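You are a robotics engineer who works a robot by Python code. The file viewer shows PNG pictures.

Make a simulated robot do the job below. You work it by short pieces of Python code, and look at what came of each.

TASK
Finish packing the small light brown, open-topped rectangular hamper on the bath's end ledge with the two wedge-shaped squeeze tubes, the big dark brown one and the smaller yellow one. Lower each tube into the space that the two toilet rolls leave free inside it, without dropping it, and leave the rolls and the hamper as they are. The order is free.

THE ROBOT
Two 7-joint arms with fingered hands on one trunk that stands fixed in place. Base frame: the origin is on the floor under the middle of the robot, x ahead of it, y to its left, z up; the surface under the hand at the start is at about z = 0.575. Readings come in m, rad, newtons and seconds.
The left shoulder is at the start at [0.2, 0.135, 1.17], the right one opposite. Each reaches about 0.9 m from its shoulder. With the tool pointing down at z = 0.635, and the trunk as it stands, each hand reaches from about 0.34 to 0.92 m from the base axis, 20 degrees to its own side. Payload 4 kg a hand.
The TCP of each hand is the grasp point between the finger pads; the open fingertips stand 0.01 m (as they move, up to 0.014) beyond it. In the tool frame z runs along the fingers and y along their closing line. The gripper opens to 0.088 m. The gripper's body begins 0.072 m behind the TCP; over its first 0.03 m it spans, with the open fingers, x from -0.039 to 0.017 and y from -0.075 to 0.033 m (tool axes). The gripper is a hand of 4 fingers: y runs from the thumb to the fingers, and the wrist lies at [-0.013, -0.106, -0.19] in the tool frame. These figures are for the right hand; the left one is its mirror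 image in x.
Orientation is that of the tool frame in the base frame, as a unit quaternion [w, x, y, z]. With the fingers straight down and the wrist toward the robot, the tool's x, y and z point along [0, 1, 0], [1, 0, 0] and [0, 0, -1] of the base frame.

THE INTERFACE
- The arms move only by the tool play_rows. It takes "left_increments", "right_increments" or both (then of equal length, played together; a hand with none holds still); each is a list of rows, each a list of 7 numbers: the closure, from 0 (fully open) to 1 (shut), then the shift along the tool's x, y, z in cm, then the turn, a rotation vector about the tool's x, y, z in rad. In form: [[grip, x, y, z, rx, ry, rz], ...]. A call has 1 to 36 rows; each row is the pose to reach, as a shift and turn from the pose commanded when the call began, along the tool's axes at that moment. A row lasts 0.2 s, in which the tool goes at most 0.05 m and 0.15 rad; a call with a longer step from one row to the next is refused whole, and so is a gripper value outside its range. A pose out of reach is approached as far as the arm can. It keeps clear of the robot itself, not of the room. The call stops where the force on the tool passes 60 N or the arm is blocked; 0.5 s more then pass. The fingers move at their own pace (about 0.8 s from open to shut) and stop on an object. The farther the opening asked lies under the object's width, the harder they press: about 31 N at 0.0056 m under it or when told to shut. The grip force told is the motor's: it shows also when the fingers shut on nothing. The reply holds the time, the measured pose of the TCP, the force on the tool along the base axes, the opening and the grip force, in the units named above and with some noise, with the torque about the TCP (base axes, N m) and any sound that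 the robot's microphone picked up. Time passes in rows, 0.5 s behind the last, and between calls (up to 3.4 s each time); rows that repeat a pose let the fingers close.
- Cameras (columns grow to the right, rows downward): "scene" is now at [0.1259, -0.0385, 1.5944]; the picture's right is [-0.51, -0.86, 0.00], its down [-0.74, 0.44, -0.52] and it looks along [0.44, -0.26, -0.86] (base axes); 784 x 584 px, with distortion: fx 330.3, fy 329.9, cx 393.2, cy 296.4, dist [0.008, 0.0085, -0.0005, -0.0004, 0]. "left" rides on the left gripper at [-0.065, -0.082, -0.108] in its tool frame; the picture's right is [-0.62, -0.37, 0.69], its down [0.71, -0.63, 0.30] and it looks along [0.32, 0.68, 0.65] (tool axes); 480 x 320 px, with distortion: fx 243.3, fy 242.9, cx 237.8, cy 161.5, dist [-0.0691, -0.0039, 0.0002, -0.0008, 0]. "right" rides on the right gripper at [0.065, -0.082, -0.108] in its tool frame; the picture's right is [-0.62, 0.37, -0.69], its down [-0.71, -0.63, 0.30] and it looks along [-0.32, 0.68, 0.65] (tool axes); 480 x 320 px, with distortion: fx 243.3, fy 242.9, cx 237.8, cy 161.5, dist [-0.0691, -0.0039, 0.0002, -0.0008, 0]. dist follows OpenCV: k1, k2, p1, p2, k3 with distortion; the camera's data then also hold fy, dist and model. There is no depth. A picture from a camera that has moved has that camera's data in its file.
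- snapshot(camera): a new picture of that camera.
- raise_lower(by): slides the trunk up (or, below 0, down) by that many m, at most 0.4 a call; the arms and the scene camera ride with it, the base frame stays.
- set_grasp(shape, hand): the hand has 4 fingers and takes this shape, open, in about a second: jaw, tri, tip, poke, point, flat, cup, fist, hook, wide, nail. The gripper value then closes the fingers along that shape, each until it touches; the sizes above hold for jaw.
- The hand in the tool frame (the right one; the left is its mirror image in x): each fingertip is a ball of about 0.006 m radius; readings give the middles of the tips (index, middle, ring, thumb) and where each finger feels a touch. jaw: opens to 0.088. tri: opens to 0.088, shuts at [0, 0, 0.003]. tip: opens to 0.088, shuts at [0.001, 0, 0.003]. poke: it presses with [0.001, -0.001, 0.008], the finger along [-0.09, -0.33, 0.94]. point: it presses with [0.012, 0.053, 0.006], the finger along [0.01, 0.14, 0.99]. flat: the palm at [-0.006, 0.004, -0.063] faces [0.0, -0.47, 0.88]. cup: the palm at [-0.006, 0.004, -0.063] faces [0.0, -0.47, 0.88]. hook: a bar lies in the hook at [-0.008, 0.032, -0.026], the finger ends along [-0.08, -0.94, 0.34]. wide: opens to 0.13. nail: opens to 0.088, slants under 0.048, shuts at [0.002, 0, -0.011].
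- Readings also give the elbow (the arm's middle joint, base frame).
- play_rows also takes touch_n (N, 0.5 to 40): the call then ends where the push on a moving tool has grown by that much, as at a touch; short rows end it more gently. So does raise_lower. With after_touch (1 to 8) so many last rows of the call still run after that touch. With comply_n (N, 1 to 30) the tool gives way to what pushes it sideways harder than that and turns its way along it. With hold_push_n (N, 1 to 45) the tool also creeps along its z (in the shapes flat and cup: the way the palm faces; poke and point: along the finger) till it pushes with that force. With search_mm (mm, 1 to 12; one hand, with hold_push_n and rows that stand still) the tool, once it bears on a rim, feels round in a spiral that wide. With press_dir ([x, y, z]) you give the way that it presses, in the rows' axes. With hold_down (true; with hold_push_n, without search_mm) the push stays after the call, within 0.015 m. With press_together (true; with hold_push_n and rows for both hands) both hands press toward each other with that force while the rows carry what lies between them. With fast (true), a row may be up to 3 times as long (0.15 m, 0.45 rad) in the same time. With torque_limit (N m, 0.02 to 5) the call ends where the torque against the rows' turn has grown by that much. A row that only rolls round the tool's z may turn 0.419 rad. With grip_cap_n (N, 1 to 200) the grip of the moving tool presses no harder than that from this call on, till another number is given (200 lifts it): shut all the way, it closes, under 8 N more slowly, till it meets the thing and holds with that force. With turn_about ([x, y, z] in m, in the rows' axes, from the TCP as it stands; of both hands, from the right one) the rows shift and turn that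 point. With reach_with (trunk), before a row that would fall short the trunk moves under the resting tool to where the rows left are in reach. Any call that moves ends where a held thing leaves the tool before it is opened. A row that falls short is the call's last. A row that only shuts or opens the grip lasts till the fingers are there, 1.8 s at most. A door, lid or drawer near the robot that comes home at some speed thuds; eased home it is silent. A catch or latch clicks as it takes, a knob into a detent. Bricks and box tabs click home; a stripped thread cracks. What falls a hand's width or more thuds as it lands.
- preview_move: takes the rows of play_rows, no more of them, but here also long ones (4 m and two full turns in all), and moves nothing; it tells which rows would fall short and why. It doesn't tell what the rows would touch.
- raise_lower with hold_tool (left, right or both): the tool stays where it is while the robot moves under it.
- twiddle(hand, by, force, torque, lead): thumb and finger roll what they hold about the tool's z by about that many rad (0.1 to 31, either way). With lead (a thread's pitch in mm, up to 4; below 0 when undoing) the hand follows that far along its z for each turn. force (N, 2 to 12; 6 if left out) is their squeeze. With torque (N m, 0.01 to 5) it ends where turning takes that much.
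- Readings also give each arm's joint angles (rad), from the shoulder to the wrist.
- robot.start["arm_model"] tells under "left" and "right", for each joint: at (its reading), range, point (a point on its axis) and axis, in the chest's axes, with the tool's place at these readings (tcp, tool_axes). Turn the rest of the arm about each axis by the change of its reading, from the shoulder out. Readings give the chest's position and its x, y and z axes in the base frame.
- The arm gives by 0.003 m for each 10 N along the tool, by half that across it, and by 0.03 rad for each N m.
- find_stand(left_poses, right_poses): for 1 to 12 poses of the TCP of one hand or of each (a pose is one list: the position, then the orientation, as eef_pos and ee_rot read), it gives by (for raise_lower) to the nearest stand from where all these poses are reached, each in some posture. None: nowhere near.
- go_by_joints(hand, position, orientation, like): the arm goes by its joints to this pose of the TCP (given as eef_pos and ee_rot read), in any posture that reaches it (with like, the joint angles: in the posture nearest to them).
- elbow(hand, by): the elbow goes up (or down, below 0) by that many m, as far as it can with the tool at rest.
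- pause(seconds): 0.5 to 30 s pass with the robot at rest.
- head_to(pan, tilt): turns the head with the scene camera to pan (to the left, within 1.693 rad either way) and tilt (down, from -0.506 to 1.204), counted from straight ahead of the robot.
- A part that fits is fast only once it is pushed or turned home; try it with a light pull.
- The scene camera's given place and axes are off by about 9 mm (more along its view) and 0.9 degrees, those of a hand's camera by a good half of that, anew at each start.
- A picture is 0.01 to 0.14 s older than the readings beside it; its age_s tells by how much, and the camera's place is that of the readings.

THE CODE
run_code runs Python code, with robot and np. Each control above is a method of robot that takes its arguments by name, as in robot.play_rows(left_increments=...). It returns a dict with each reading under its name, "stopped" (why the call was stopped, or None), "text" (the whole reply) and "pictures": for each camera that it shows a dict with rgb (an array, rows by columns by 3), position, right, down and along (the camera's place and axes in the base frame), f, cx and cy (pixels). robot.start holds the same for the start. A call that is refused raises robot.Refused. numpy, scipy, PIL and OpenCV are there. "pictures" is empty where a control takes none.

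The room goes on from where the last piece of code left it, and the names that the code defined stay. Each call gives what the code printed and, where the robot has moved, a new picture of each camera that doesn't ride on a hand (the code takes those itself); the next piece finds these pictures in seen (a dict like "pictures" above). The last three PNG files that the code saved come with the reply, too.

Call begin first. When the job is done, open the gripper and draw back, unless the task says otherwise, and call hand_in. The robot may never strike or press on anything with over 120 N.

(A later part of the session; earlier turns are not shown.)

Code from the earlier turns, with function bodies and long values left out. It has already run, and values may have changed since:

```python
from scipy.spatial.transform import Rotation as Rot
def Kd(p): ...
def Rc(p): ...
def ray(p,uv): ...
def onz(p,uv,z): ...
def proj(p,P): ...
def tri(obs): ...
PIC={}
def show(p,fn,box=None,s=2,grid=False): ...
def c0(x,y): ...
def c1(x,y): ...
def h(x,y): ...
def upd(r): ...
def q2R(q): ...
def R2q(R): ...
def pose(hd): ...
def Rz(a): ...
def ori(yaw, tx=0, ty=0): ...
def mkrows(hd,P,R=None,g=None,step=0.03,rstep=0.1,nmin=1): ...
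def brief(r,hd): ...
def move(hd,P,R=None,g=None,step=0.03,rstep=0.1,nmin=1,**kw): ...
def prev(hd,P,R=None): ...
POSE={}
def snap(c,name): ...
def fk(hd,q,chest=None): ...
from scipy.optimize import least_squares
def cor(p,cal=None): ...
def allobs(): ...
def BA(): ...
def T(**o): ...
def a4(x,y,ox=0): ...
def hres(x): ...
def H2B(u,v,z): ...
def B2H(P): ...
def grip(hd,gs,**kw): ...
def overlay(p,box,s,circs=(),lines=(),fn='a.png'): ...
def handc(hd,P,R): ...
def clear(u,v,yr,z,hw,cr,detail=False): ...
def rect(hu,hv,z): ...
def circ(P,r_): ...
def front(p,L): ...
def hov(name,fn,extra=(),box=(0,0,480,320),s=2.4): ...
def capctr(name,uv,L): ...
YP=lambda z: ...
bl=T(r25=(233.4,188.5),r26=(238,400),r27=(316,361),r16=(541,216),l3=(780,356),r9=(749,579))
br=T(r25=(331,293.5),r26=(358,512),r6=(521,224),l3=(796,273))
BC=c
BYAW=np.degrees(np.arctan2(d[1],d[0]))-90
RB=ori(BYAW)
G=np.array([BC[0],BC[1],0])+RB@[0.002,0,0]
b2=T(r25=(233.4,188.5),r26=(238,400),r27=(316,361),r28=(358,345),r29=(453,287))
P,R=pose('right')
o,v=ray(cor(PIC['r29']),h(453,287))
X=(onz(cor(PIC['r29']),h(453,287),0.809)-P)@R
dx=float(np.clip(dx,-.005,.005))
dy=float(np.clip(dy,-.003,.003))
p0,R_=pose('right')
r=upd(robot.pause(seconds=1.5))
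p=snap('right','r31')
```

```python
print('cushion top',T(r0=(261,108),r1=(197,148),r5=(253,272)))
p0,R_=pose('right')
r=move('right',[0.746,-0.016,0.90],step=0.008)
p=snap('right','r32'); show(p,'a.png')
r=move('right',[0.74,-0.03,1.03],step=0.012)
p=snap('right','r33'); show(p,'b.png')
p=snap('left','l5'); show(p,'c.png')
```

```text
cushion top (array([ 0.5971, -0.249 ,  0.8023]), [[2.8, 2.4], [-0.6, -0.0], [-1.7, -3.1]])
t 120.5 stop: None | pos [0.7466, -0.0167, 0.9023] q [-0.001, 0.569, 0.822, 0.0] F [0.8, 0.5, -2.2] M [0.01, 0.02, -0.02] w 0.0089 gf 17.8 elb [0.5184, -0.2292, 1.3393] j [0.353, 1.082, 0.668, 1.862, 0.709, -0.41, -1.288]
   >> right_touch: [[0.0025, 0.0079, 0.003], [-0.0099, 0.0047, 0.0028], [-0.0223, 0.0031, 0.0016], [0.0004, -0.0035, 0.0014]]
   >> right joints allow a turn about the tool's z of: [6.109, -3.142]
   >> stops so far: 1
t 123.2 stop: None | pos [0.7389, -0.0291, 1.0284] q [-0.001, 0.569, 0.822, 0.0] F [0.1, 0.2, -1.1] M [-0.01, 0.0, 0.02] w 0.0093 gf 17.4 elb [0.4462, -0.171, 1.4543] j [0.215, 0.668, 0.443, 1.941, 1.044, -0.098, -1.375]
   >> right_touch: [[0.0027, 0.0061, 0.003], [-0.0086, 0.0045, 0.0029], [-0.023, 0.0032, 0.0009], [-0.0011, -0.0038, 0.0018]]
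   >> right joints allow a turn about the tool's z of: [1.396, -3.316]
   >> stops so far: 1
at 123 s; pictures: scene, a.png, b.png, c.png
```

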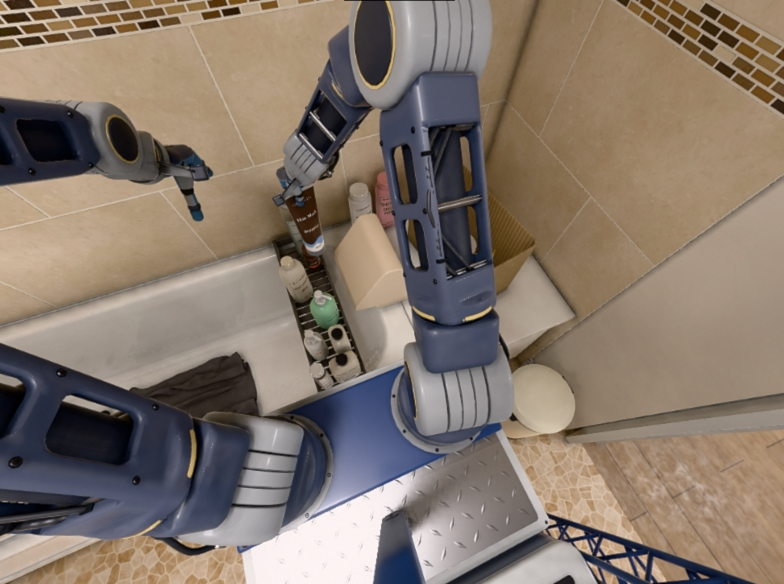

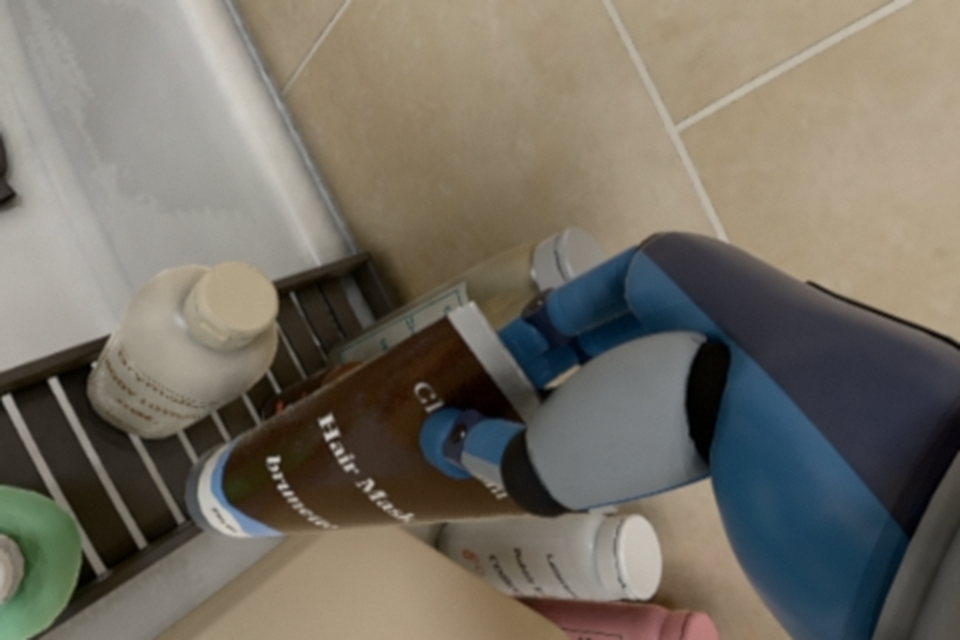

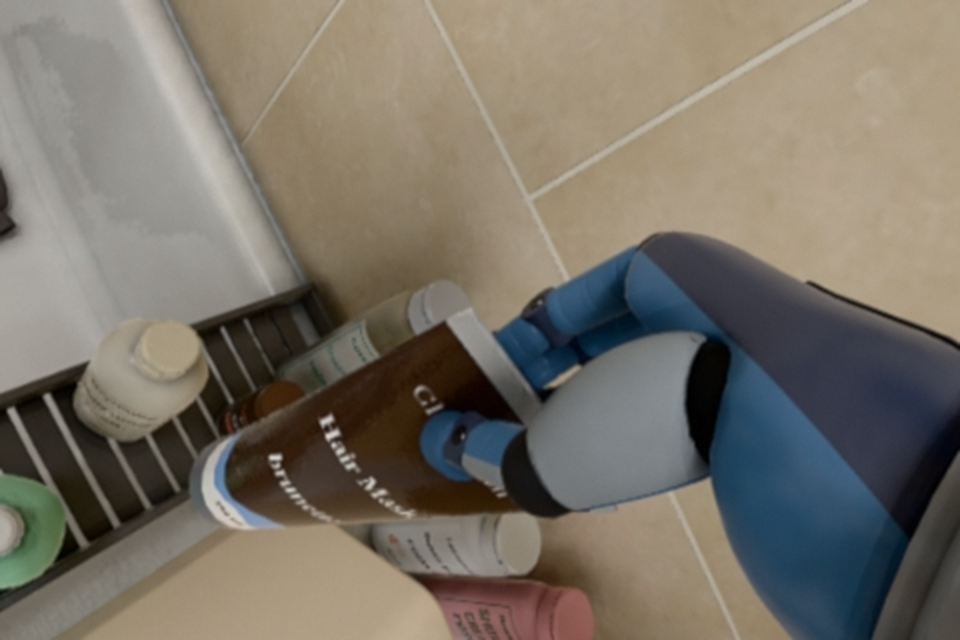

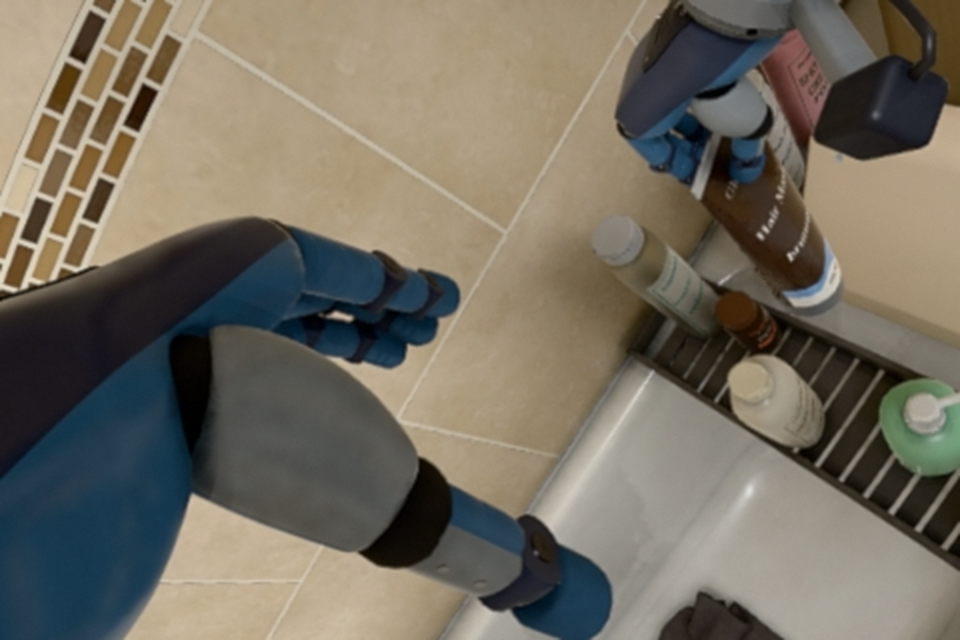

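```python
BP=lambda z:H2B(-0.102,0.035,z); BY=9.5+20
r=move('right',[0.72,-0.10,1.085],ori(21),step=0.012,rstep=0.05)
r=move('right',[0.65,-0.30,1.09],ori(25),step=0.015,rstep=0.05)
r=move('right',BP(1.085),ori(BY),step=0.015,rstep=0.05)
p=snap('right','r34'); P,R=POSE['r34']
hov('r34','a.png',[(circ(BP(0.58),0.025),'lime'),(circ(P+[0,0,-0.2],0.022),'white'),(circ(P+[0,0,-0.175],0.025),'yellow')])
show(PIC['r30'],'b.png',(80,140,280,280),5); show(PIC['r34'],'c.png',(80,140,280,280),5)
```

```text
t 125.2 stop: None | pos [0.7196, -0.0999, 1.0848] q [-0.002, 0.565, 0.825, 0.0] F [-0.3, 0.2, -2.4] M [0.0, 0.02, -0.02] w 0.0096 gf 17.5 elb [0.392, -0.1721, 1.4973] j [0.232, 0.471, 0.241, 1.997, 1.023, 0.168, -1.393]
   >> right_touch: [[0.0029, 0.0065, 0.0028], [-0.0101, 0.0044, 0.0012], [-0.0234, 0.0043, 0.0005], [-0.0009, -0.0032, 0.0025]]
   >> right joints allow a turn about the tool's z of: [0.349, -3.316]
   >> stops so far: 1
t 128.6 stop: None | pos [0.6503, -0.3005, 1.0898] q [0.004, 0.538, 0.843, -0.002] F [0.5, -0.2, -2.5] M [0.02, -0.07, 0.01] w 0.0097 gf 18.9 elb [0.3435, -0.261, 1.5022] j [0.78, 0.457, 0.281, 2.016, 0.969, 0.492, -1.817]
   >> right_touch: [[0.0021, 0.0058, 0.0033], [-0.0087, 0.006, 0.0029], [-0.025, 0.0037, 0.0013], [-0.0012, -0.0036, 0.0023]]
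   >> right joints allow a turn about the tool's z of: [0.524, -2.967]
   >> stops so far: 1
t 131.9 stop: None | pos [0.5736, -0.4879, 1.0847] q [-0.002, 0.503, 0.864, 0.003] F [0.8, -0.1, -2.4] M [0.02, 0.0, -0.03] w 0.009 gf 17.9 elb [0.3288, -0.3451, 1.4629] j [1.049, 0.642, 0.112, 1.674, 0.757, 0.925, -1.976]
   >> right_touch: [[0.0069, 0.0064, 0.0028], [-0.0096, 0.005, 0.003], [-0.0236, 0.0036, 0.0011], [-0.0002, -0.004, 0.0021]]
   >> right joints allow a turn about the tool's z of: [1.396, -2.269]
   >> stops so far: 1
at 132 s; pictures: scene, a.png, b.png, c.png
```

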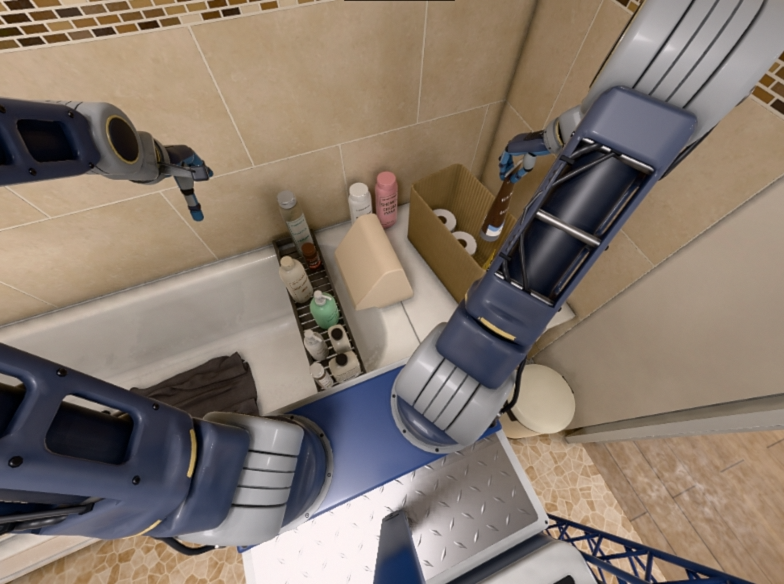

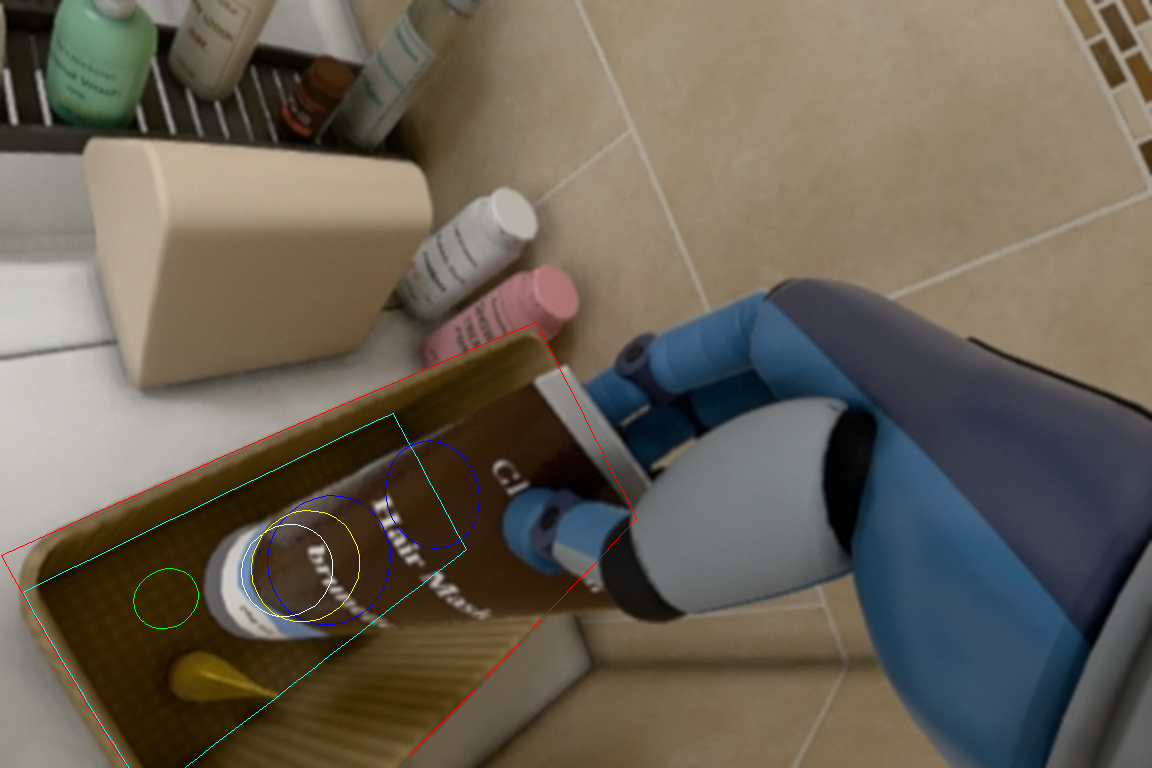

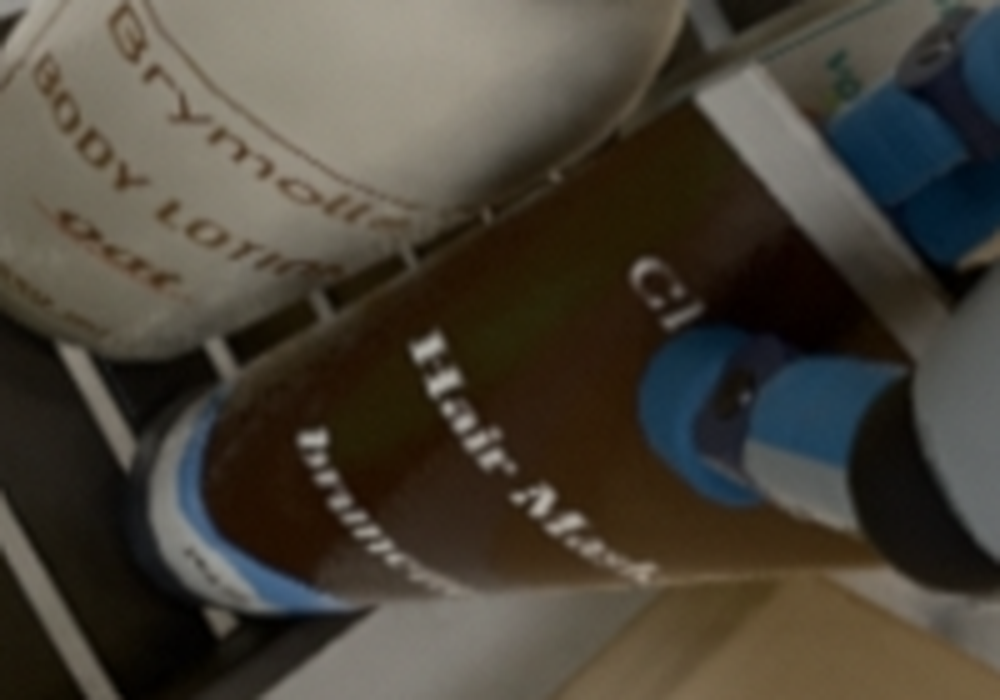

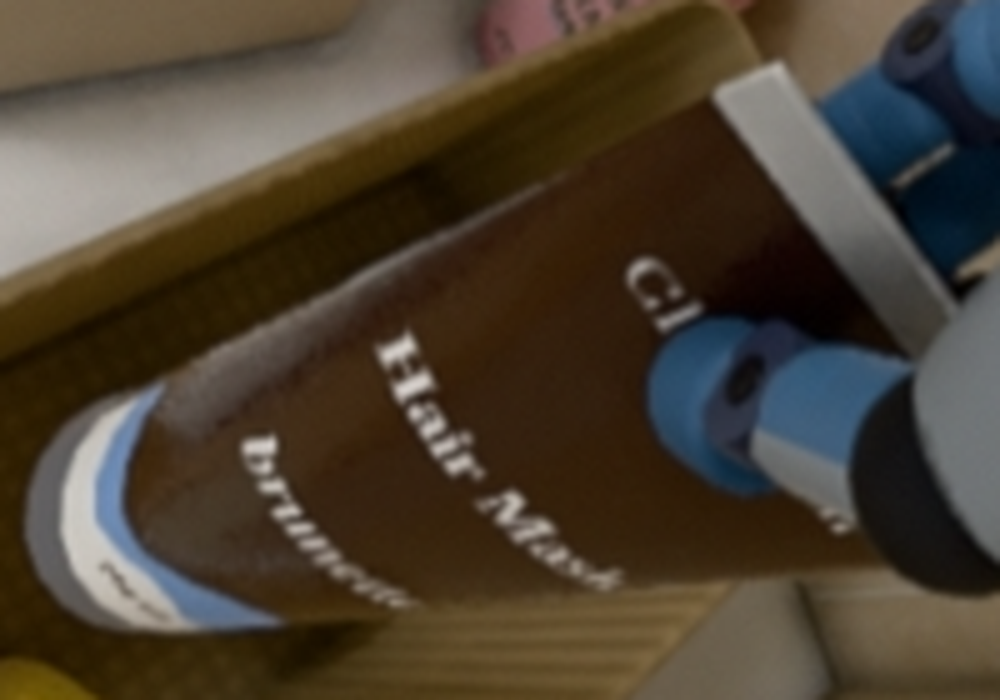

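```python
def c5(x,y): return (80+x/5-.4,140+y/5-.4)
def c7(x,y): return (50+x/7-.43,50+y/7-.43)
ref={'H':(c7(340,590),c5(430,345)),'b':(c7(283,703),c5(313,437)),'C':(c7(455,487),c5(655,285)),'cor':(c7(465,310),c5(753,60)),'ml':(c7(217,880),c5(192,555)),'k':(c7(535,797),c5(650,575))}
P30,R30=POSE['r30']; FT={}
for k,(a,b) in ref.items():
    X,e=tri([(cor(PIC['r25']),a),(cor(PIC['r30']),b)]); o,v=ray(cor(PIC['r30']),b); X=o+v*((X-o)@v); FT[k]=(X-P30)@R30; print(k,FT[k],e)
up0=R30.T@[0,0,-1.]
def fitlean(name,obs):
    P,R=POSE[name]; q=cor(PIC[name]); piv=np.array([0,0.001,0.003])
    def res(x):
        Q=Rot.from_rotvec(x[:3]).as_matrix()
        return np.r_[np.concatenate([proj(q,P+R@(Q@(FT[k]-piv)+piv+x[3:]))[0]-uv for k,uv in obs.items()])/0.5,x[3:]/0.0015,x[2]/0.03]
    s=least_squares(res,np.zeros(6)); ax=Rot.from_rotvec(s.x[:3]).apply(up0)
    print('rot deg',np.degrees(s.x[:3]),'shift',s.x[3:],'res',(res(s.x)[:-4]*.5).round(1)); print('axis in tool',ax,'in base',R@ax,'lean',np.degrees(np.arccos(-(R@ax)[2])))
    return ax
ax=fitlean('r34',{'H':c5(395,347),'b':c5(258,447),'C':c5(650,288),'cor':c5(780,62),'ml':c5(108,570),'k':c5(615,582)})
sp=snap('scene','s7'); P,R=pose('right')
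overlay(sp,(450,120,570,260),7,lines=[(np.array([P,P+[0,0,-0.2]]),'red'),(np.array([P,P+R@ax*0.2]),'lime')])
```

```text
H [ 0.0201 -0.0061  0.0537] [[-0.8, 0.6], [1.3, -1.2]]
b [ 0.0145 -0.0126  0.0936] [[-1.3, 0.6], [1.9, -1.4]]
C [ 0.0163 -0.0034  0.0075] [[-1.3, 1.2], [2.1, -2.7]]
cor [ 0.0338  0.0048 -0.0215] [[-0.3, 0.5], [0.6, -1.1]]
ml [-0.0002 -0.0214  0.1655] [[-1.2, 0.5], [1.7, -1.0]]
k [-0.0312 -0.0093  0.0546] [[-1.9, 1.3], [2.7, -2.8]]
rot deg [ 3.8944  4.2314 -1.0499] shift [ 0.0002 -0.0014  0.0002] res [ 0.5  0.4 -0.1 -0.4  0.7 -0.  -0.7 -0.1 -0.3 -0.1 -0.   0.1]
axis in tool [ 0.0715 -0.0674  0.9952] in base [-0.0943  0.0361 -0.9949] lean 5.795298952584204
at 132 s; pictures: a.png
```

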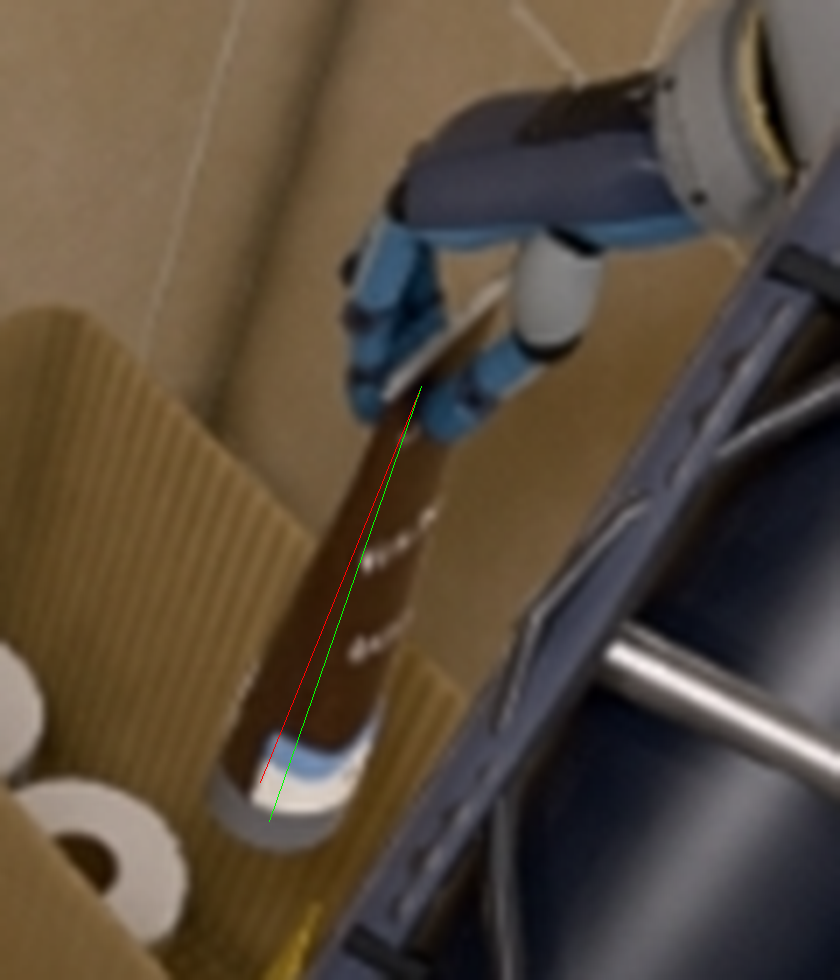

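```python
def plumb(yaw,ax):
    Rn=ori(yaw); a=np.array(ax)/np.linalg.norm(ax); k=np.cross(a,[0,0,1.]); Q=Rot.from_rotvec(k/np.linalg.norm(k)*np.arccos(a[2])).as_matrix(); return Rn@Q
RBp=plumb(BY,ax); print(RBp@ax)
r=move('right',BP(1.075),RBp,step=0.005,rstep=0.02)
r=move('right',BP(0.97),RBp,step=0.012,rstep=0.02,touch_n=3)
p=snap('right','r35'); P,R=POSE['r35']; print(B2H(P))
hov('r35','a.png',[(circ(BP(0.58),0.025),'lime'),(circ(P+[0,0,-0.2],0.022),'white'),(circ(P+[0,0,-0.175],0.025),'yellow')])
show(PIC['r35'],'c.png',(80,140,280,280),5)
sp=snap('scene','s8')
overlay(sp,(420,160,540,300),7,lines=[(np.array([P,P+[0,0,-0.2]]),'red')],fn='b.png')
```

```text
[-0.  0. -1.]
t 133.5 stop: None | pos [0.5767, -0.4867, 1.0743] q [0.048, 0.502, 0.864, 0.009] F [0.2, 0.5, -2.8] M [0.03, 0.0, 0.01] w 0.0077 gf 17.7 elb [0.3135, -0.3517, 1.4598] j [1.112, 0.641, 0.175, 1.744, 0.86, 0.84, -2.136]
   >> right_touch: [[0.0034, 0.0071, 0.004], [-0.009, 0.005, 0.0029], [-0.0233, 0.002, -0.0001], [-0.0002, -0.0035, 0.0022]]
   >> right joints allow a turn about the tool's z of: [0.873, -2.443]
   >> stops so far: 1
t 138.1 stop: None | pos [0.5756, -0.4882, 0.9712] q [0.047, 0.506, 0.861, 0.01] F [1.0, 0.4, -1.5] M [0.01, 0.03, 0.0] w 0.006 gf 18.3 elb [0.3268, -0.4002, 1.4053] j [1.152, 0.852, 0.225, 1.754, 0.955, 0.681, -2.346]
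   >> right_touch: [[0.0091, 0.0017, 0.0017], [-0.01, 0.0046, 0.0035], [-0.0243, 0.0073, 0.0035], [-0.0018, -0.0063, 0.0018]]
   >> right joints allow a turn about the tool's z of: [0.524, -2.443]
   >> stops so far: 1
[-0.1017  0.0343  0.9712]
at 138 s; pictures: scene, a.png, c.png, b.png
```

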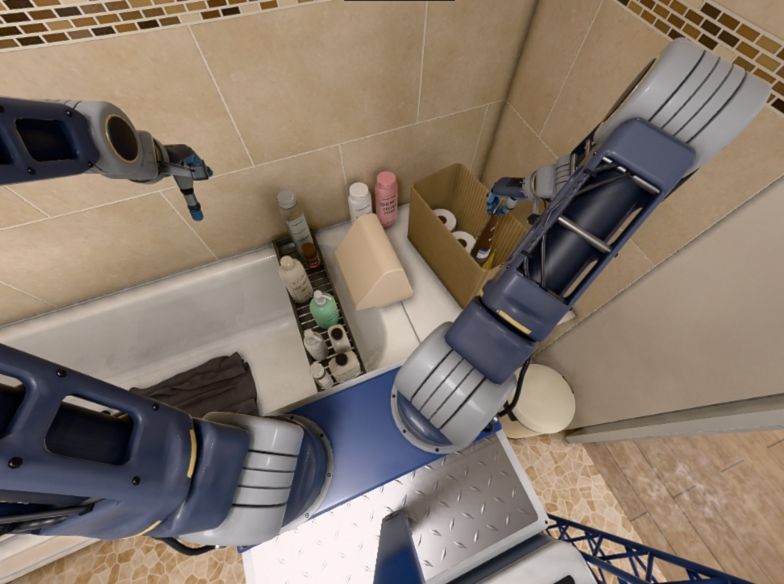

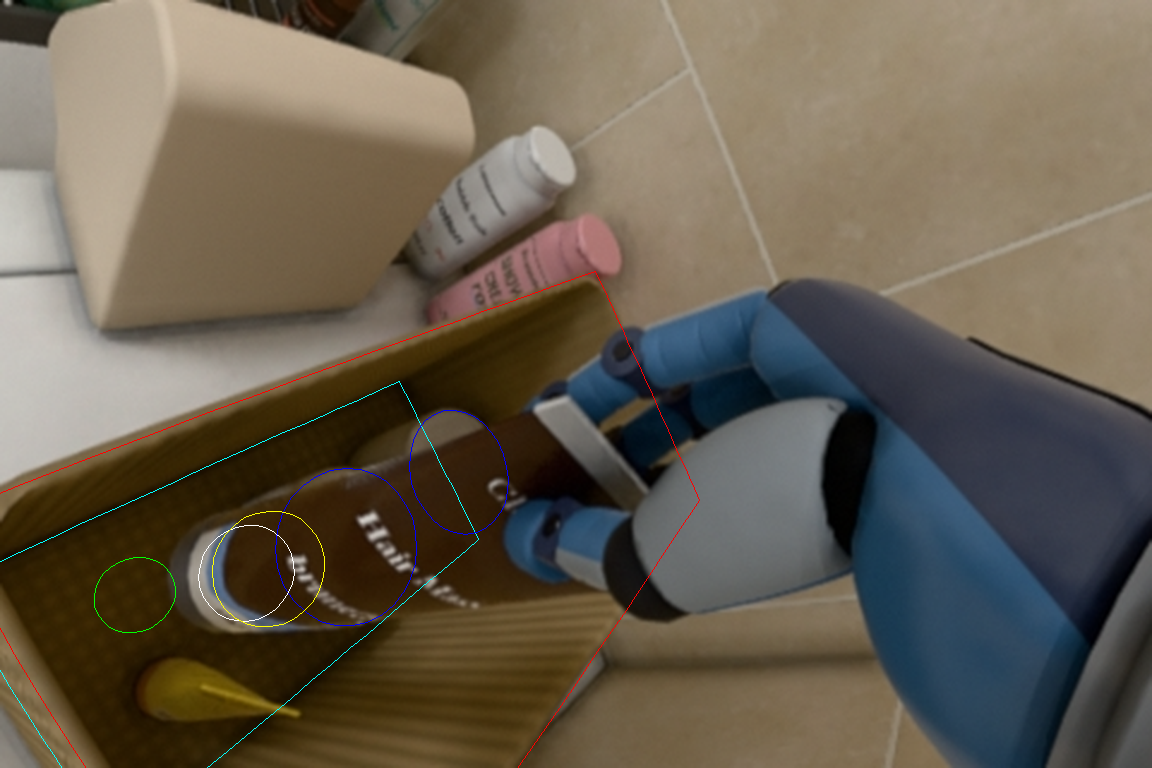

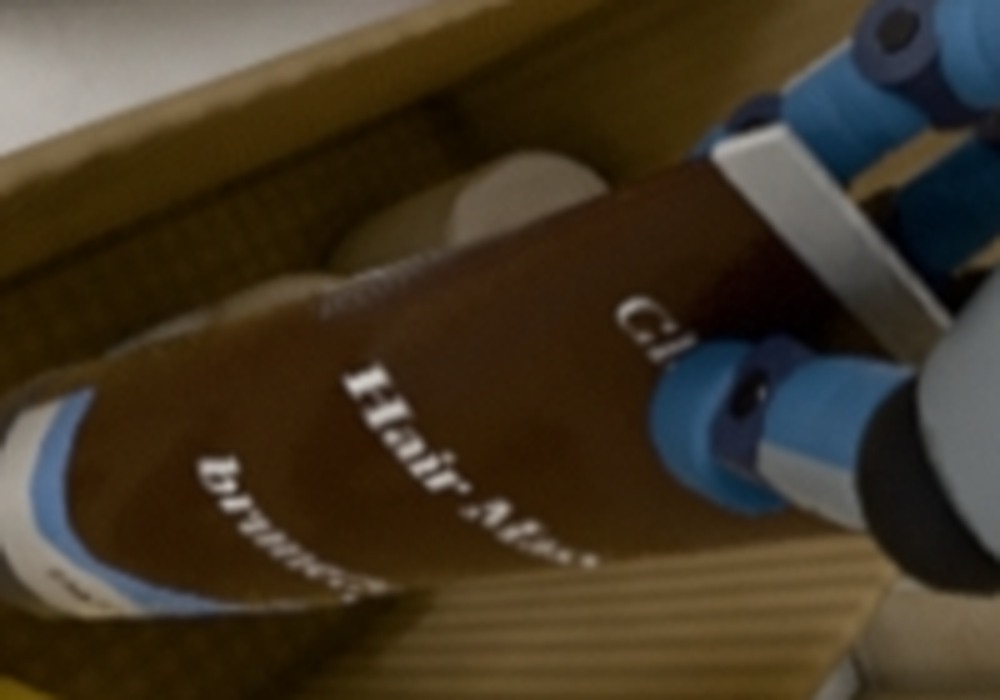

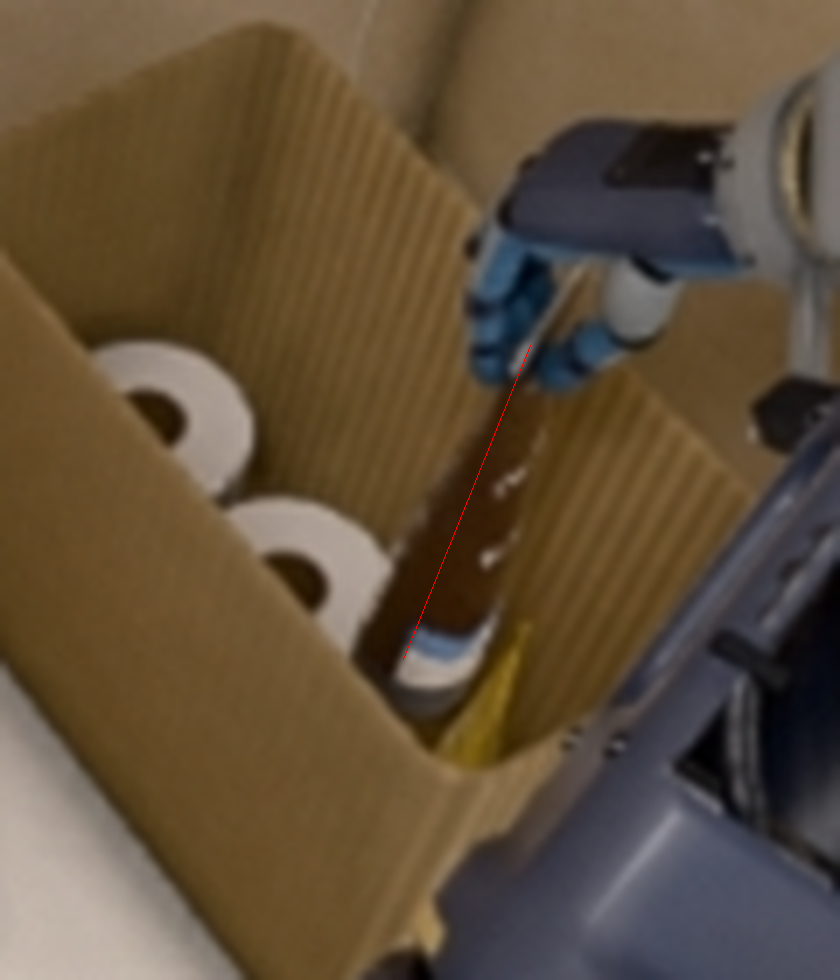

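```python
def fitlean(name,obs,extra=None):
    P,R=POSE[name]; q=cor(PIC[name]); piv=np.array([0,0.001,0.003])
    def res(x):
        Q=Rot.from_rotvec(x[:3]).as_matrix()
        return np.r_[np.concatenate([proj(q,P+R@(Q@(FT[k]-piv)+piv+x[3:]))[0]-uv for k,uv in obs.items()])/0.5,x[3:]/[0.002,0.0015,0.004],x[2]/0.5]
    s=least_squares(res,np.zeros(6)); Q=Rot.from_rotvec(s.x[:3]); ax=Q.apply(up0)
    bot=Q.apply(np.array([-0.003,0.003,0.198])-piv)+piv+s.x[3:]
    print('rot deg',np.degrees(s.x[:3]),'shift',s.x[3:],'res',(res(s.x)[:-4]*.5).round(1)); print('axis in tool',ax,'in base',R@ax,'lean',np.degrees(np.arccos(-(R@ax)[2])),'bottom',B2H(P+R@bot))
    return ax,bot,Q
ax,bot,Q=fitlean('r35',{'H':c5(365,380),'b':c5(215,467),'C':c5(640,318),'cor':c5(785,125),'ml':c5(55,575),'k':c5(590,560)})
P,R=POSE['r35']
overlay(PIC['s8'],(420,160,540,300),7,lines=[(np.array([P,P+[0,0,-0.2]]),'red'),(np.array([P,P+R@bot]),'lime'),(circ(P+R@bot,0.022),'lime')],fn='b.png')
print('yellow top',B2H(T(r35=(300/1.2,714/1.2),r34=(279/1.2,696/1.2),r24=(215/1.2,530/1.2),r23=(359,378))[0]),B2H(T(r35=(202/1.2,686/1.2),r24=(292/1.2,604/1.2))[0]))
```

```text
rot deg [  5.5363   9.6692 -11.0844] shift [-0.0007 -0.0011  0.004 ] res [ 0.6 -0.4  0.2 -0.3  1.2  1.3 -1.5 -0.6 -1.2 -0.2  0.8  0. ]
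axis in tool [ 0.156  -0.1102  0.9816] in base [-0.082   0.0526 -0.9952] lean 5.588434011600414 bottom [-0.1122  0.0447  0.7699]
yellow top [-0.099  -0.0541  0.7276] [-0.1309 -0.0089  0.7255]
at 138 s; pictures: b.png
```

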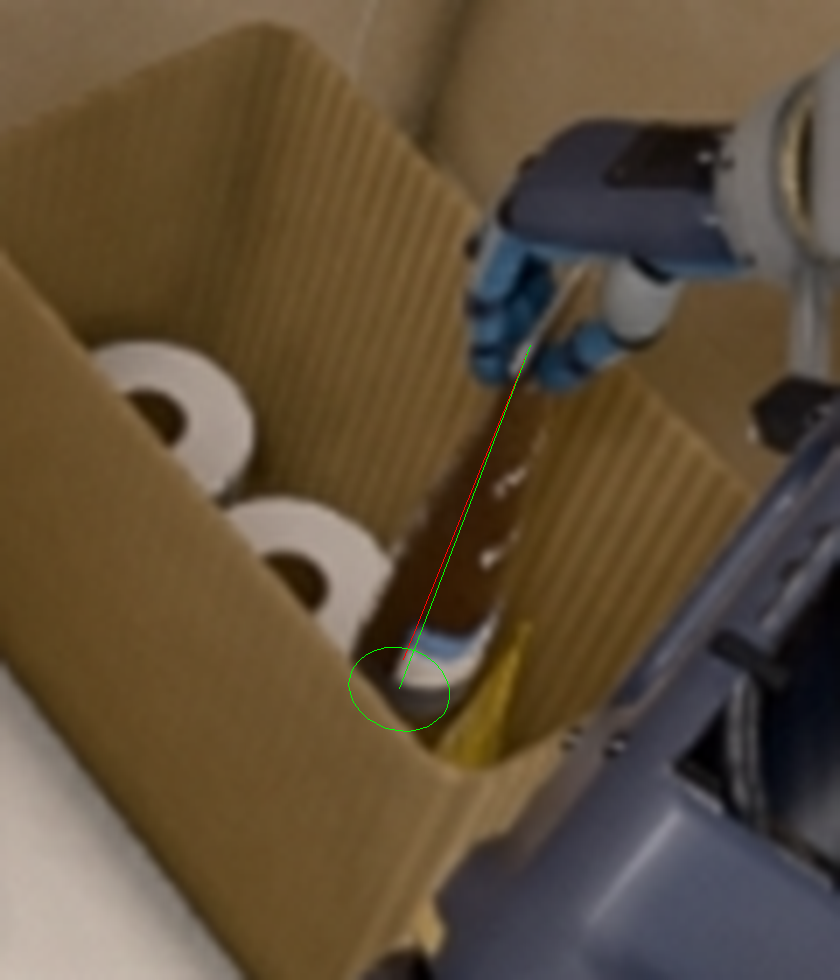

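```python
P,R=pose('right')
r=move('right',H2B(-0.100,0.034,0.805),step=0.01,touch_n=3)
p=snap('right','r36'); show(p,'a.png')
if r['stopped'] is None:
    P,R=pose('right')
    r=move('right',P+[0,0,-0.04],step=0.002,touch_n=2.0)
    r=upd(robot.pause(seconds=0.8)); brief(r,'right')
    p=snap('right','r37'); P,R=POSE['r37']; print(B2H(P))
    hov('r37','b.png',[(circ(np.array([P[0],P[1],0.578]),0.022),'white')])
    show(PIC['r37'],'c.png',(60,140,280,280),5)
```

```text
t 145.1 stop: None | pos [0.5789, -0.4877, 0.804] q [0.049, 0.505, 0.862, 0.011] F [-0.2, 0.8, -2.8] M [0.03, -0.01, -0.01] w 0.0042 gf 18.2 elb [0.3417, -0.4573, 1.2676] j [1.187, 1.267, 0.283, 1.571, 1.051, 0.525, -2.618]
   >> right_touch: [[0.0043, 0.0053, 0.0039], [-0.0085, 0.0024, 0.0039], [-0.0216, -0.0005, -0.0001], [-0.0003, -0.0041, 0.0029]]
   >> right joints allow a turn about the tool's z of: [0.349, -2.443]
   >> stops so far: 1
t 148.1 stop: stopped in row 12 (right hand): the force on the tool changed by as much as was asked; the commanded pose now lies on the row's line, as far along as the tool got | pos [0.5774, -0.4873, 0.7849] q [0.049, 0.506, 0.861, 0.011] F [0.4, 0.2, -2.2] M [0.03, 0.01, 0.07] w 0.0042 gf 18.5 elb [0.3397, -0.4625, 1.2506] j [1.192, 1.318, 0.288, 1.536, 1.047, 0.515, -2.635]
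   >> right_touch: [[0.0051, 0.0059, 0.0042], [-0.0092, 0.0043, 0.0037], [-0.023, 0.001, 0.001], [-0.0017, -0.0045, 0.003]]
   >> right joints allow a turn about the tool's z of: [0.349, -2.269]
   >> stops so far: 1
   >> stopped in row 12 (right hand): the force on the tool changed by as much as was asked; the commanded pose now lies on the row's line, as far along as the tool got
t 148.9 stop: None | pos [0.5775, -0.4873, 0.7849] q [0.049, 0.505, 0.862, 0.011] F [0.1, 0.0, -2.5] M [0.01, 0.01, -0.03] w 0.0042 gf 17.5 elb [0.3397, -0.4625, 1.2506] j [1.192, 1.318, 0.288, 1.536, 1.047, 0.515, -2.635]
   >> left_mean force: [-0.24, -0.01, -0.08]
   >> right_mean force: [-0.51, 0.29, -2.21]
   >> right_touch: [[0.0045, 0.0063, 0.0038], [-0.0095, 0.0043, 0.0036], [-0.0232, 0.0011, 0.0019], [-0.0017, -0.0048, 0.0028]]
   >> stops so far: 1
[-0.0997  0.0349  0.7849]
at 149 s; pictures: scene, a.png, b.png, c.png
```

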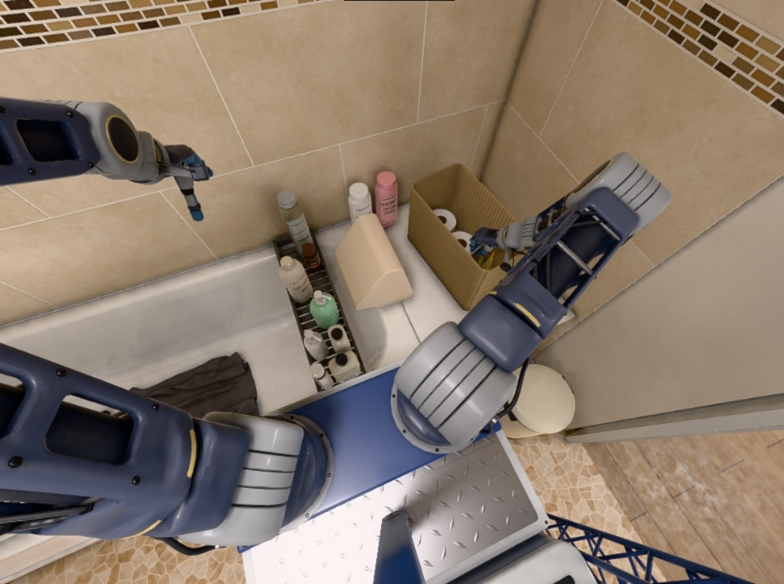

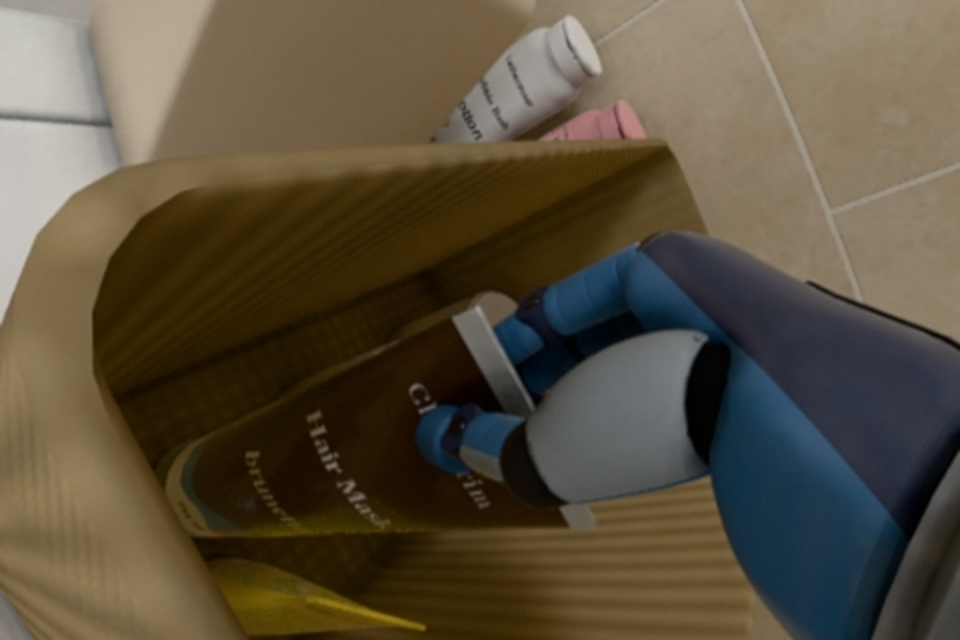

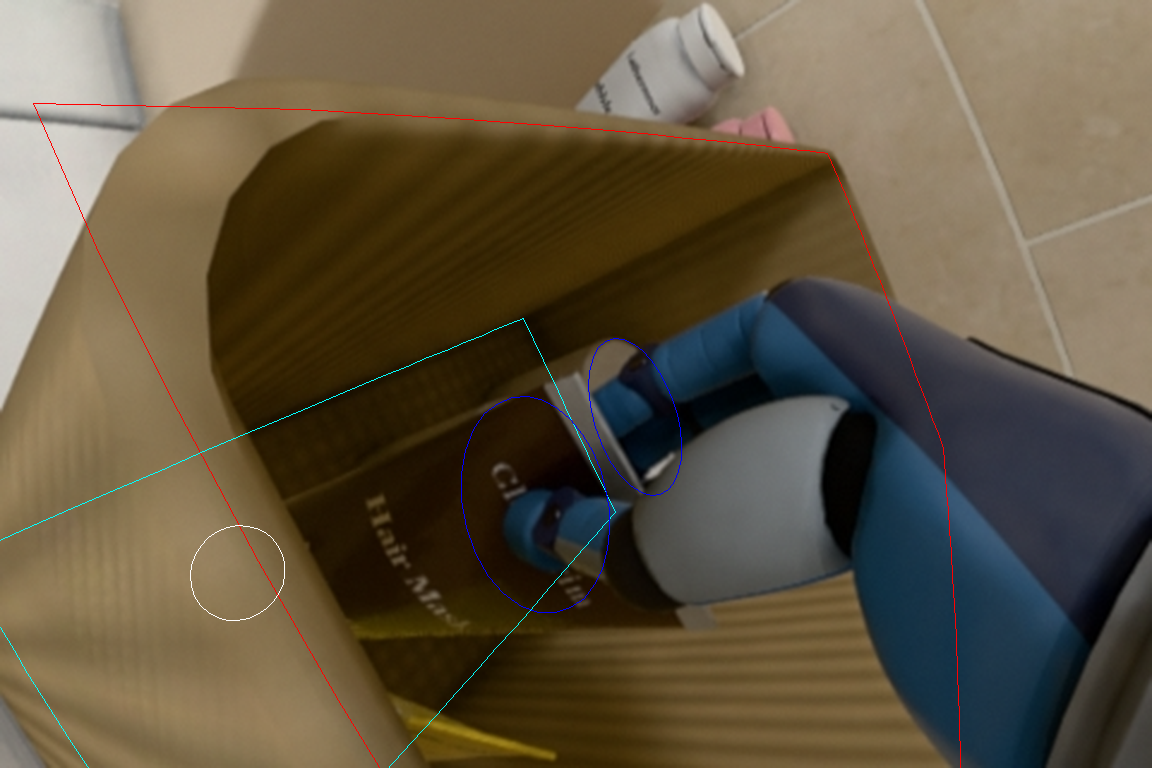

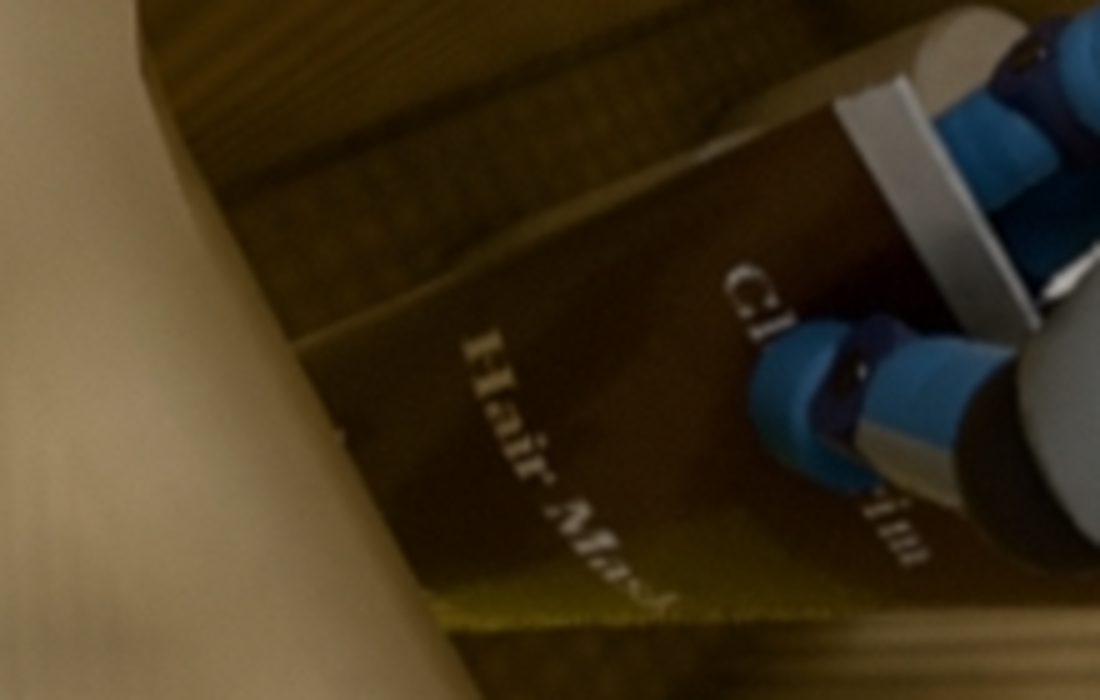

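```python
FT['cor2']=FT['cor']+[-0.077,0,0]
def c6(x,y): return (60+x/5-.4,140+y/5-.4)
ax,bot,Q=fitlean('r36',{'H':h(316,416),'b':h(253,457),'C':h(418,393),'cor':h(481,306),'ml':h(181,503),'k':h(388,527),'cor2':h(597,526)})
ax,bot,Q=fitlean('r37',{'H':c6(482,345),'C':c6(747,288),'cor':c6(903,76),'k':c6(668,603),'cor2':h(722/1.2,627/1.2)})
P,R=POSE['r37']; print(B2H(cor(PIC['r37'])['position']))
sp=snap('scene','s9')
overlay(sp,(430,190,550,310),8,lines=[(np.array([P,P+[0,0,-0.2]]),'red'),(np.array([P,P+R@bot]),'lime'),(circ(P+R@bot,0.022),'lime')],fn='b.png')
show(PIC['r36'],'a.png',(60,140,310,320),4.5)
```

```text
rot deg [ 4.3513  5.4952 11.4915] shift [ 0.0001 -0.0068 -0.0007] res [-0.3 -0.3  0.  -2.4  1.   1.8  0.  -0.2  0.9  0.2 -1.5  2.9 -0.1 -2.4]
axis in tool [ 0.1008 -0.0649  0.9928] in base [-0.0105  0.0257 -0.9996] lean 1.5911454114379284 bottom [-0.1027  0.0352  0.6063]
rot deg [1.4694 6.8684 7.6201] shift [ 0.0008 -0.0086 -0.0033] res [ 0.5 -2.6  0.2  2.1 -0.1 -0.3  0.5  1.9 -0.8 -1.3]
axis in tool [ 0.1192 -0.0166  0.9927] in base [ 0.0225  0.0654 -0.9976] lean 3.9642802195959486 bottom [-0.0984  0.0427  0.59  ]
[-0.2119  0.0757  0.8796]
at 149 s; pictures: b.png, a.png
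```

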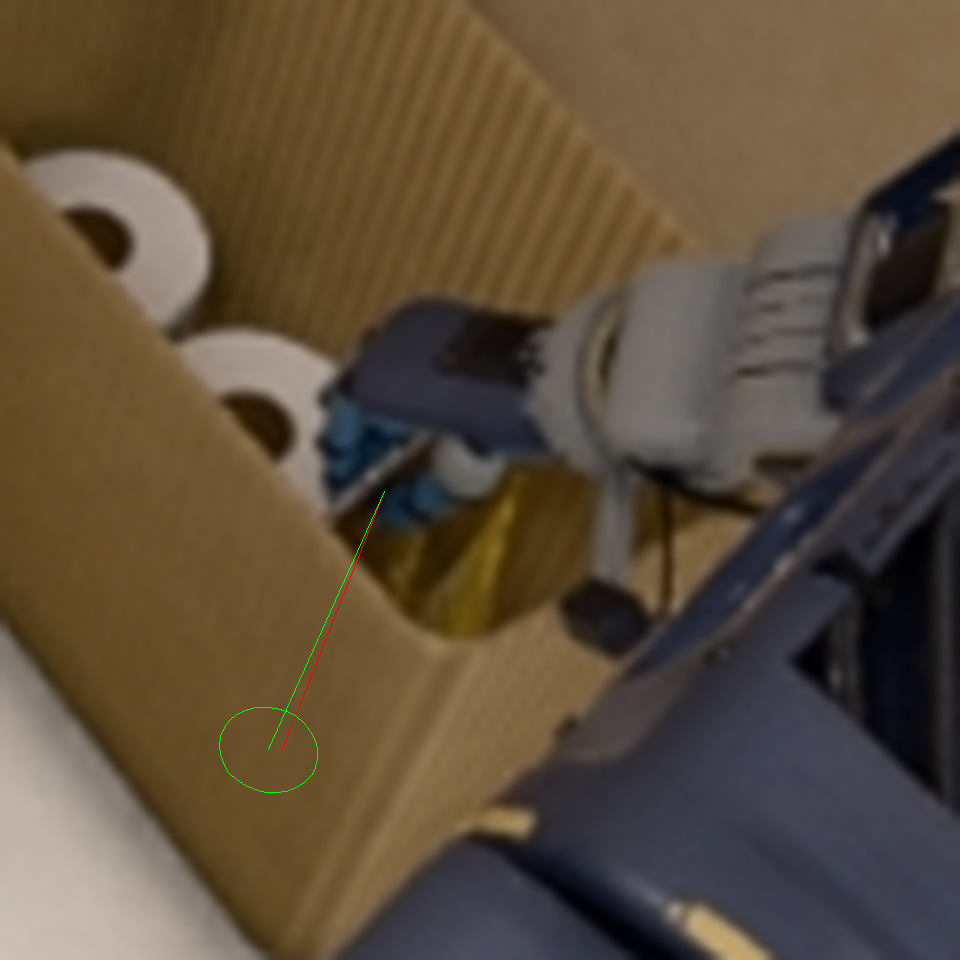

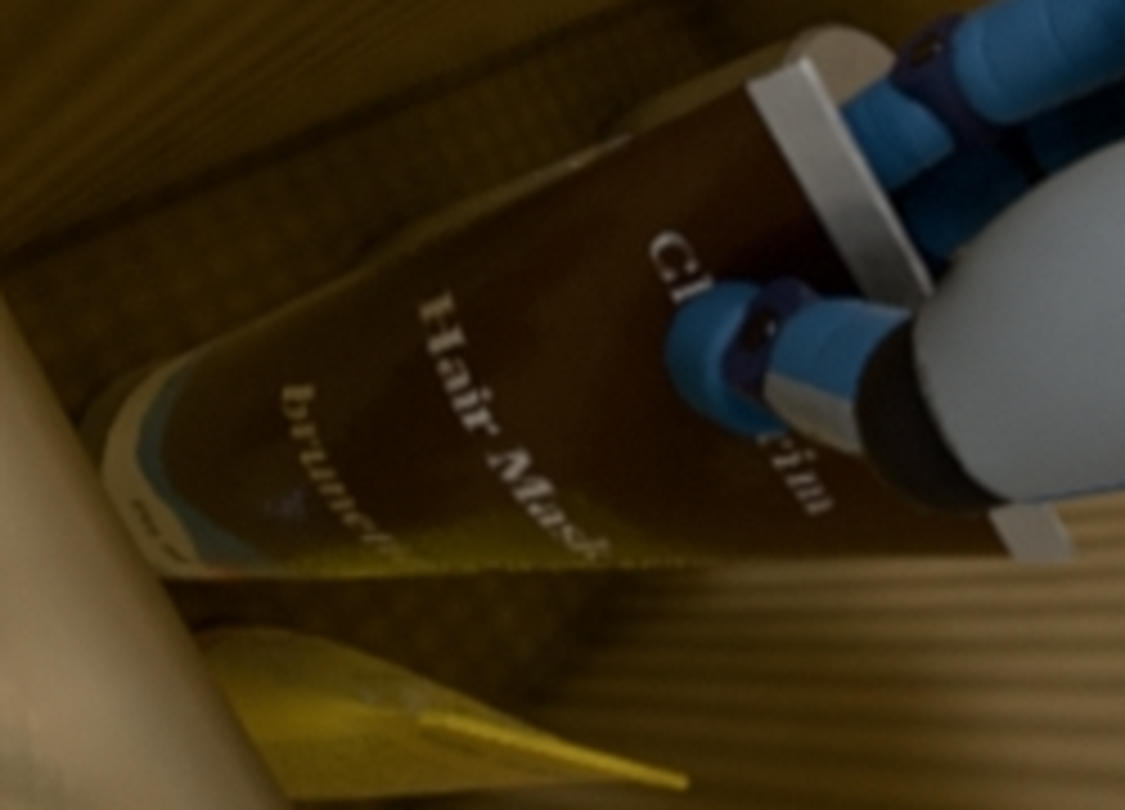

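```python
for i in range(7):
    P,R=pose('right'); d=R.T@[0,0,-0.002]*100
    rows=[[1]+list(d*0.5)+[0,0,0]]+[[1]+list(d)+[0,0,0]]*5
    r=upd(robot.play_rows(right_increments=rows)); print(r['right_eef_pos'],r.get('right_mean force'),r['right_grip_width'],r['stopped'])
    if r['right_mean force'][2]>-0.4: break
brief(r,'right')
p=snap('right','r38'); show(p,'a.png')
```

```text
[0.5769, -0.4878, 0.7833] [-0.26, 0.49, 2.42] 0.0042 None
t 150.2 stop: None | pos [0.5769, -0.4878, 0.7833] q [0.049, 0.505, 0.862, 0.011] F [-0.8, 0.7, 3.4] M [0.0, -0.03, -0.01] w 0.0042 gf 18.2 elb [0.3426, -0.4635, 1.2495] j [1.192, 1.319, 0.29, 1.532, 1.047, 0.515, -2.635]
   >> left_mean force: [-0.14, -0.11, -0.06]
   >> right_mean force: [-0.26, 0.49, 2.42]
   >> right_touch: [[0.005, 0.006, 0.0042], [-0.0087, 0.0037, 0.0032], [-0.0231, 0.0014, 0.0011], [-0.0011, -0.0036, 0.0036]]
   >> right joints allow a turn about the tool's z of: [0.349, -2.269]
   >> stops so far: 1
at 150 s; pictures: scene, a.png
```

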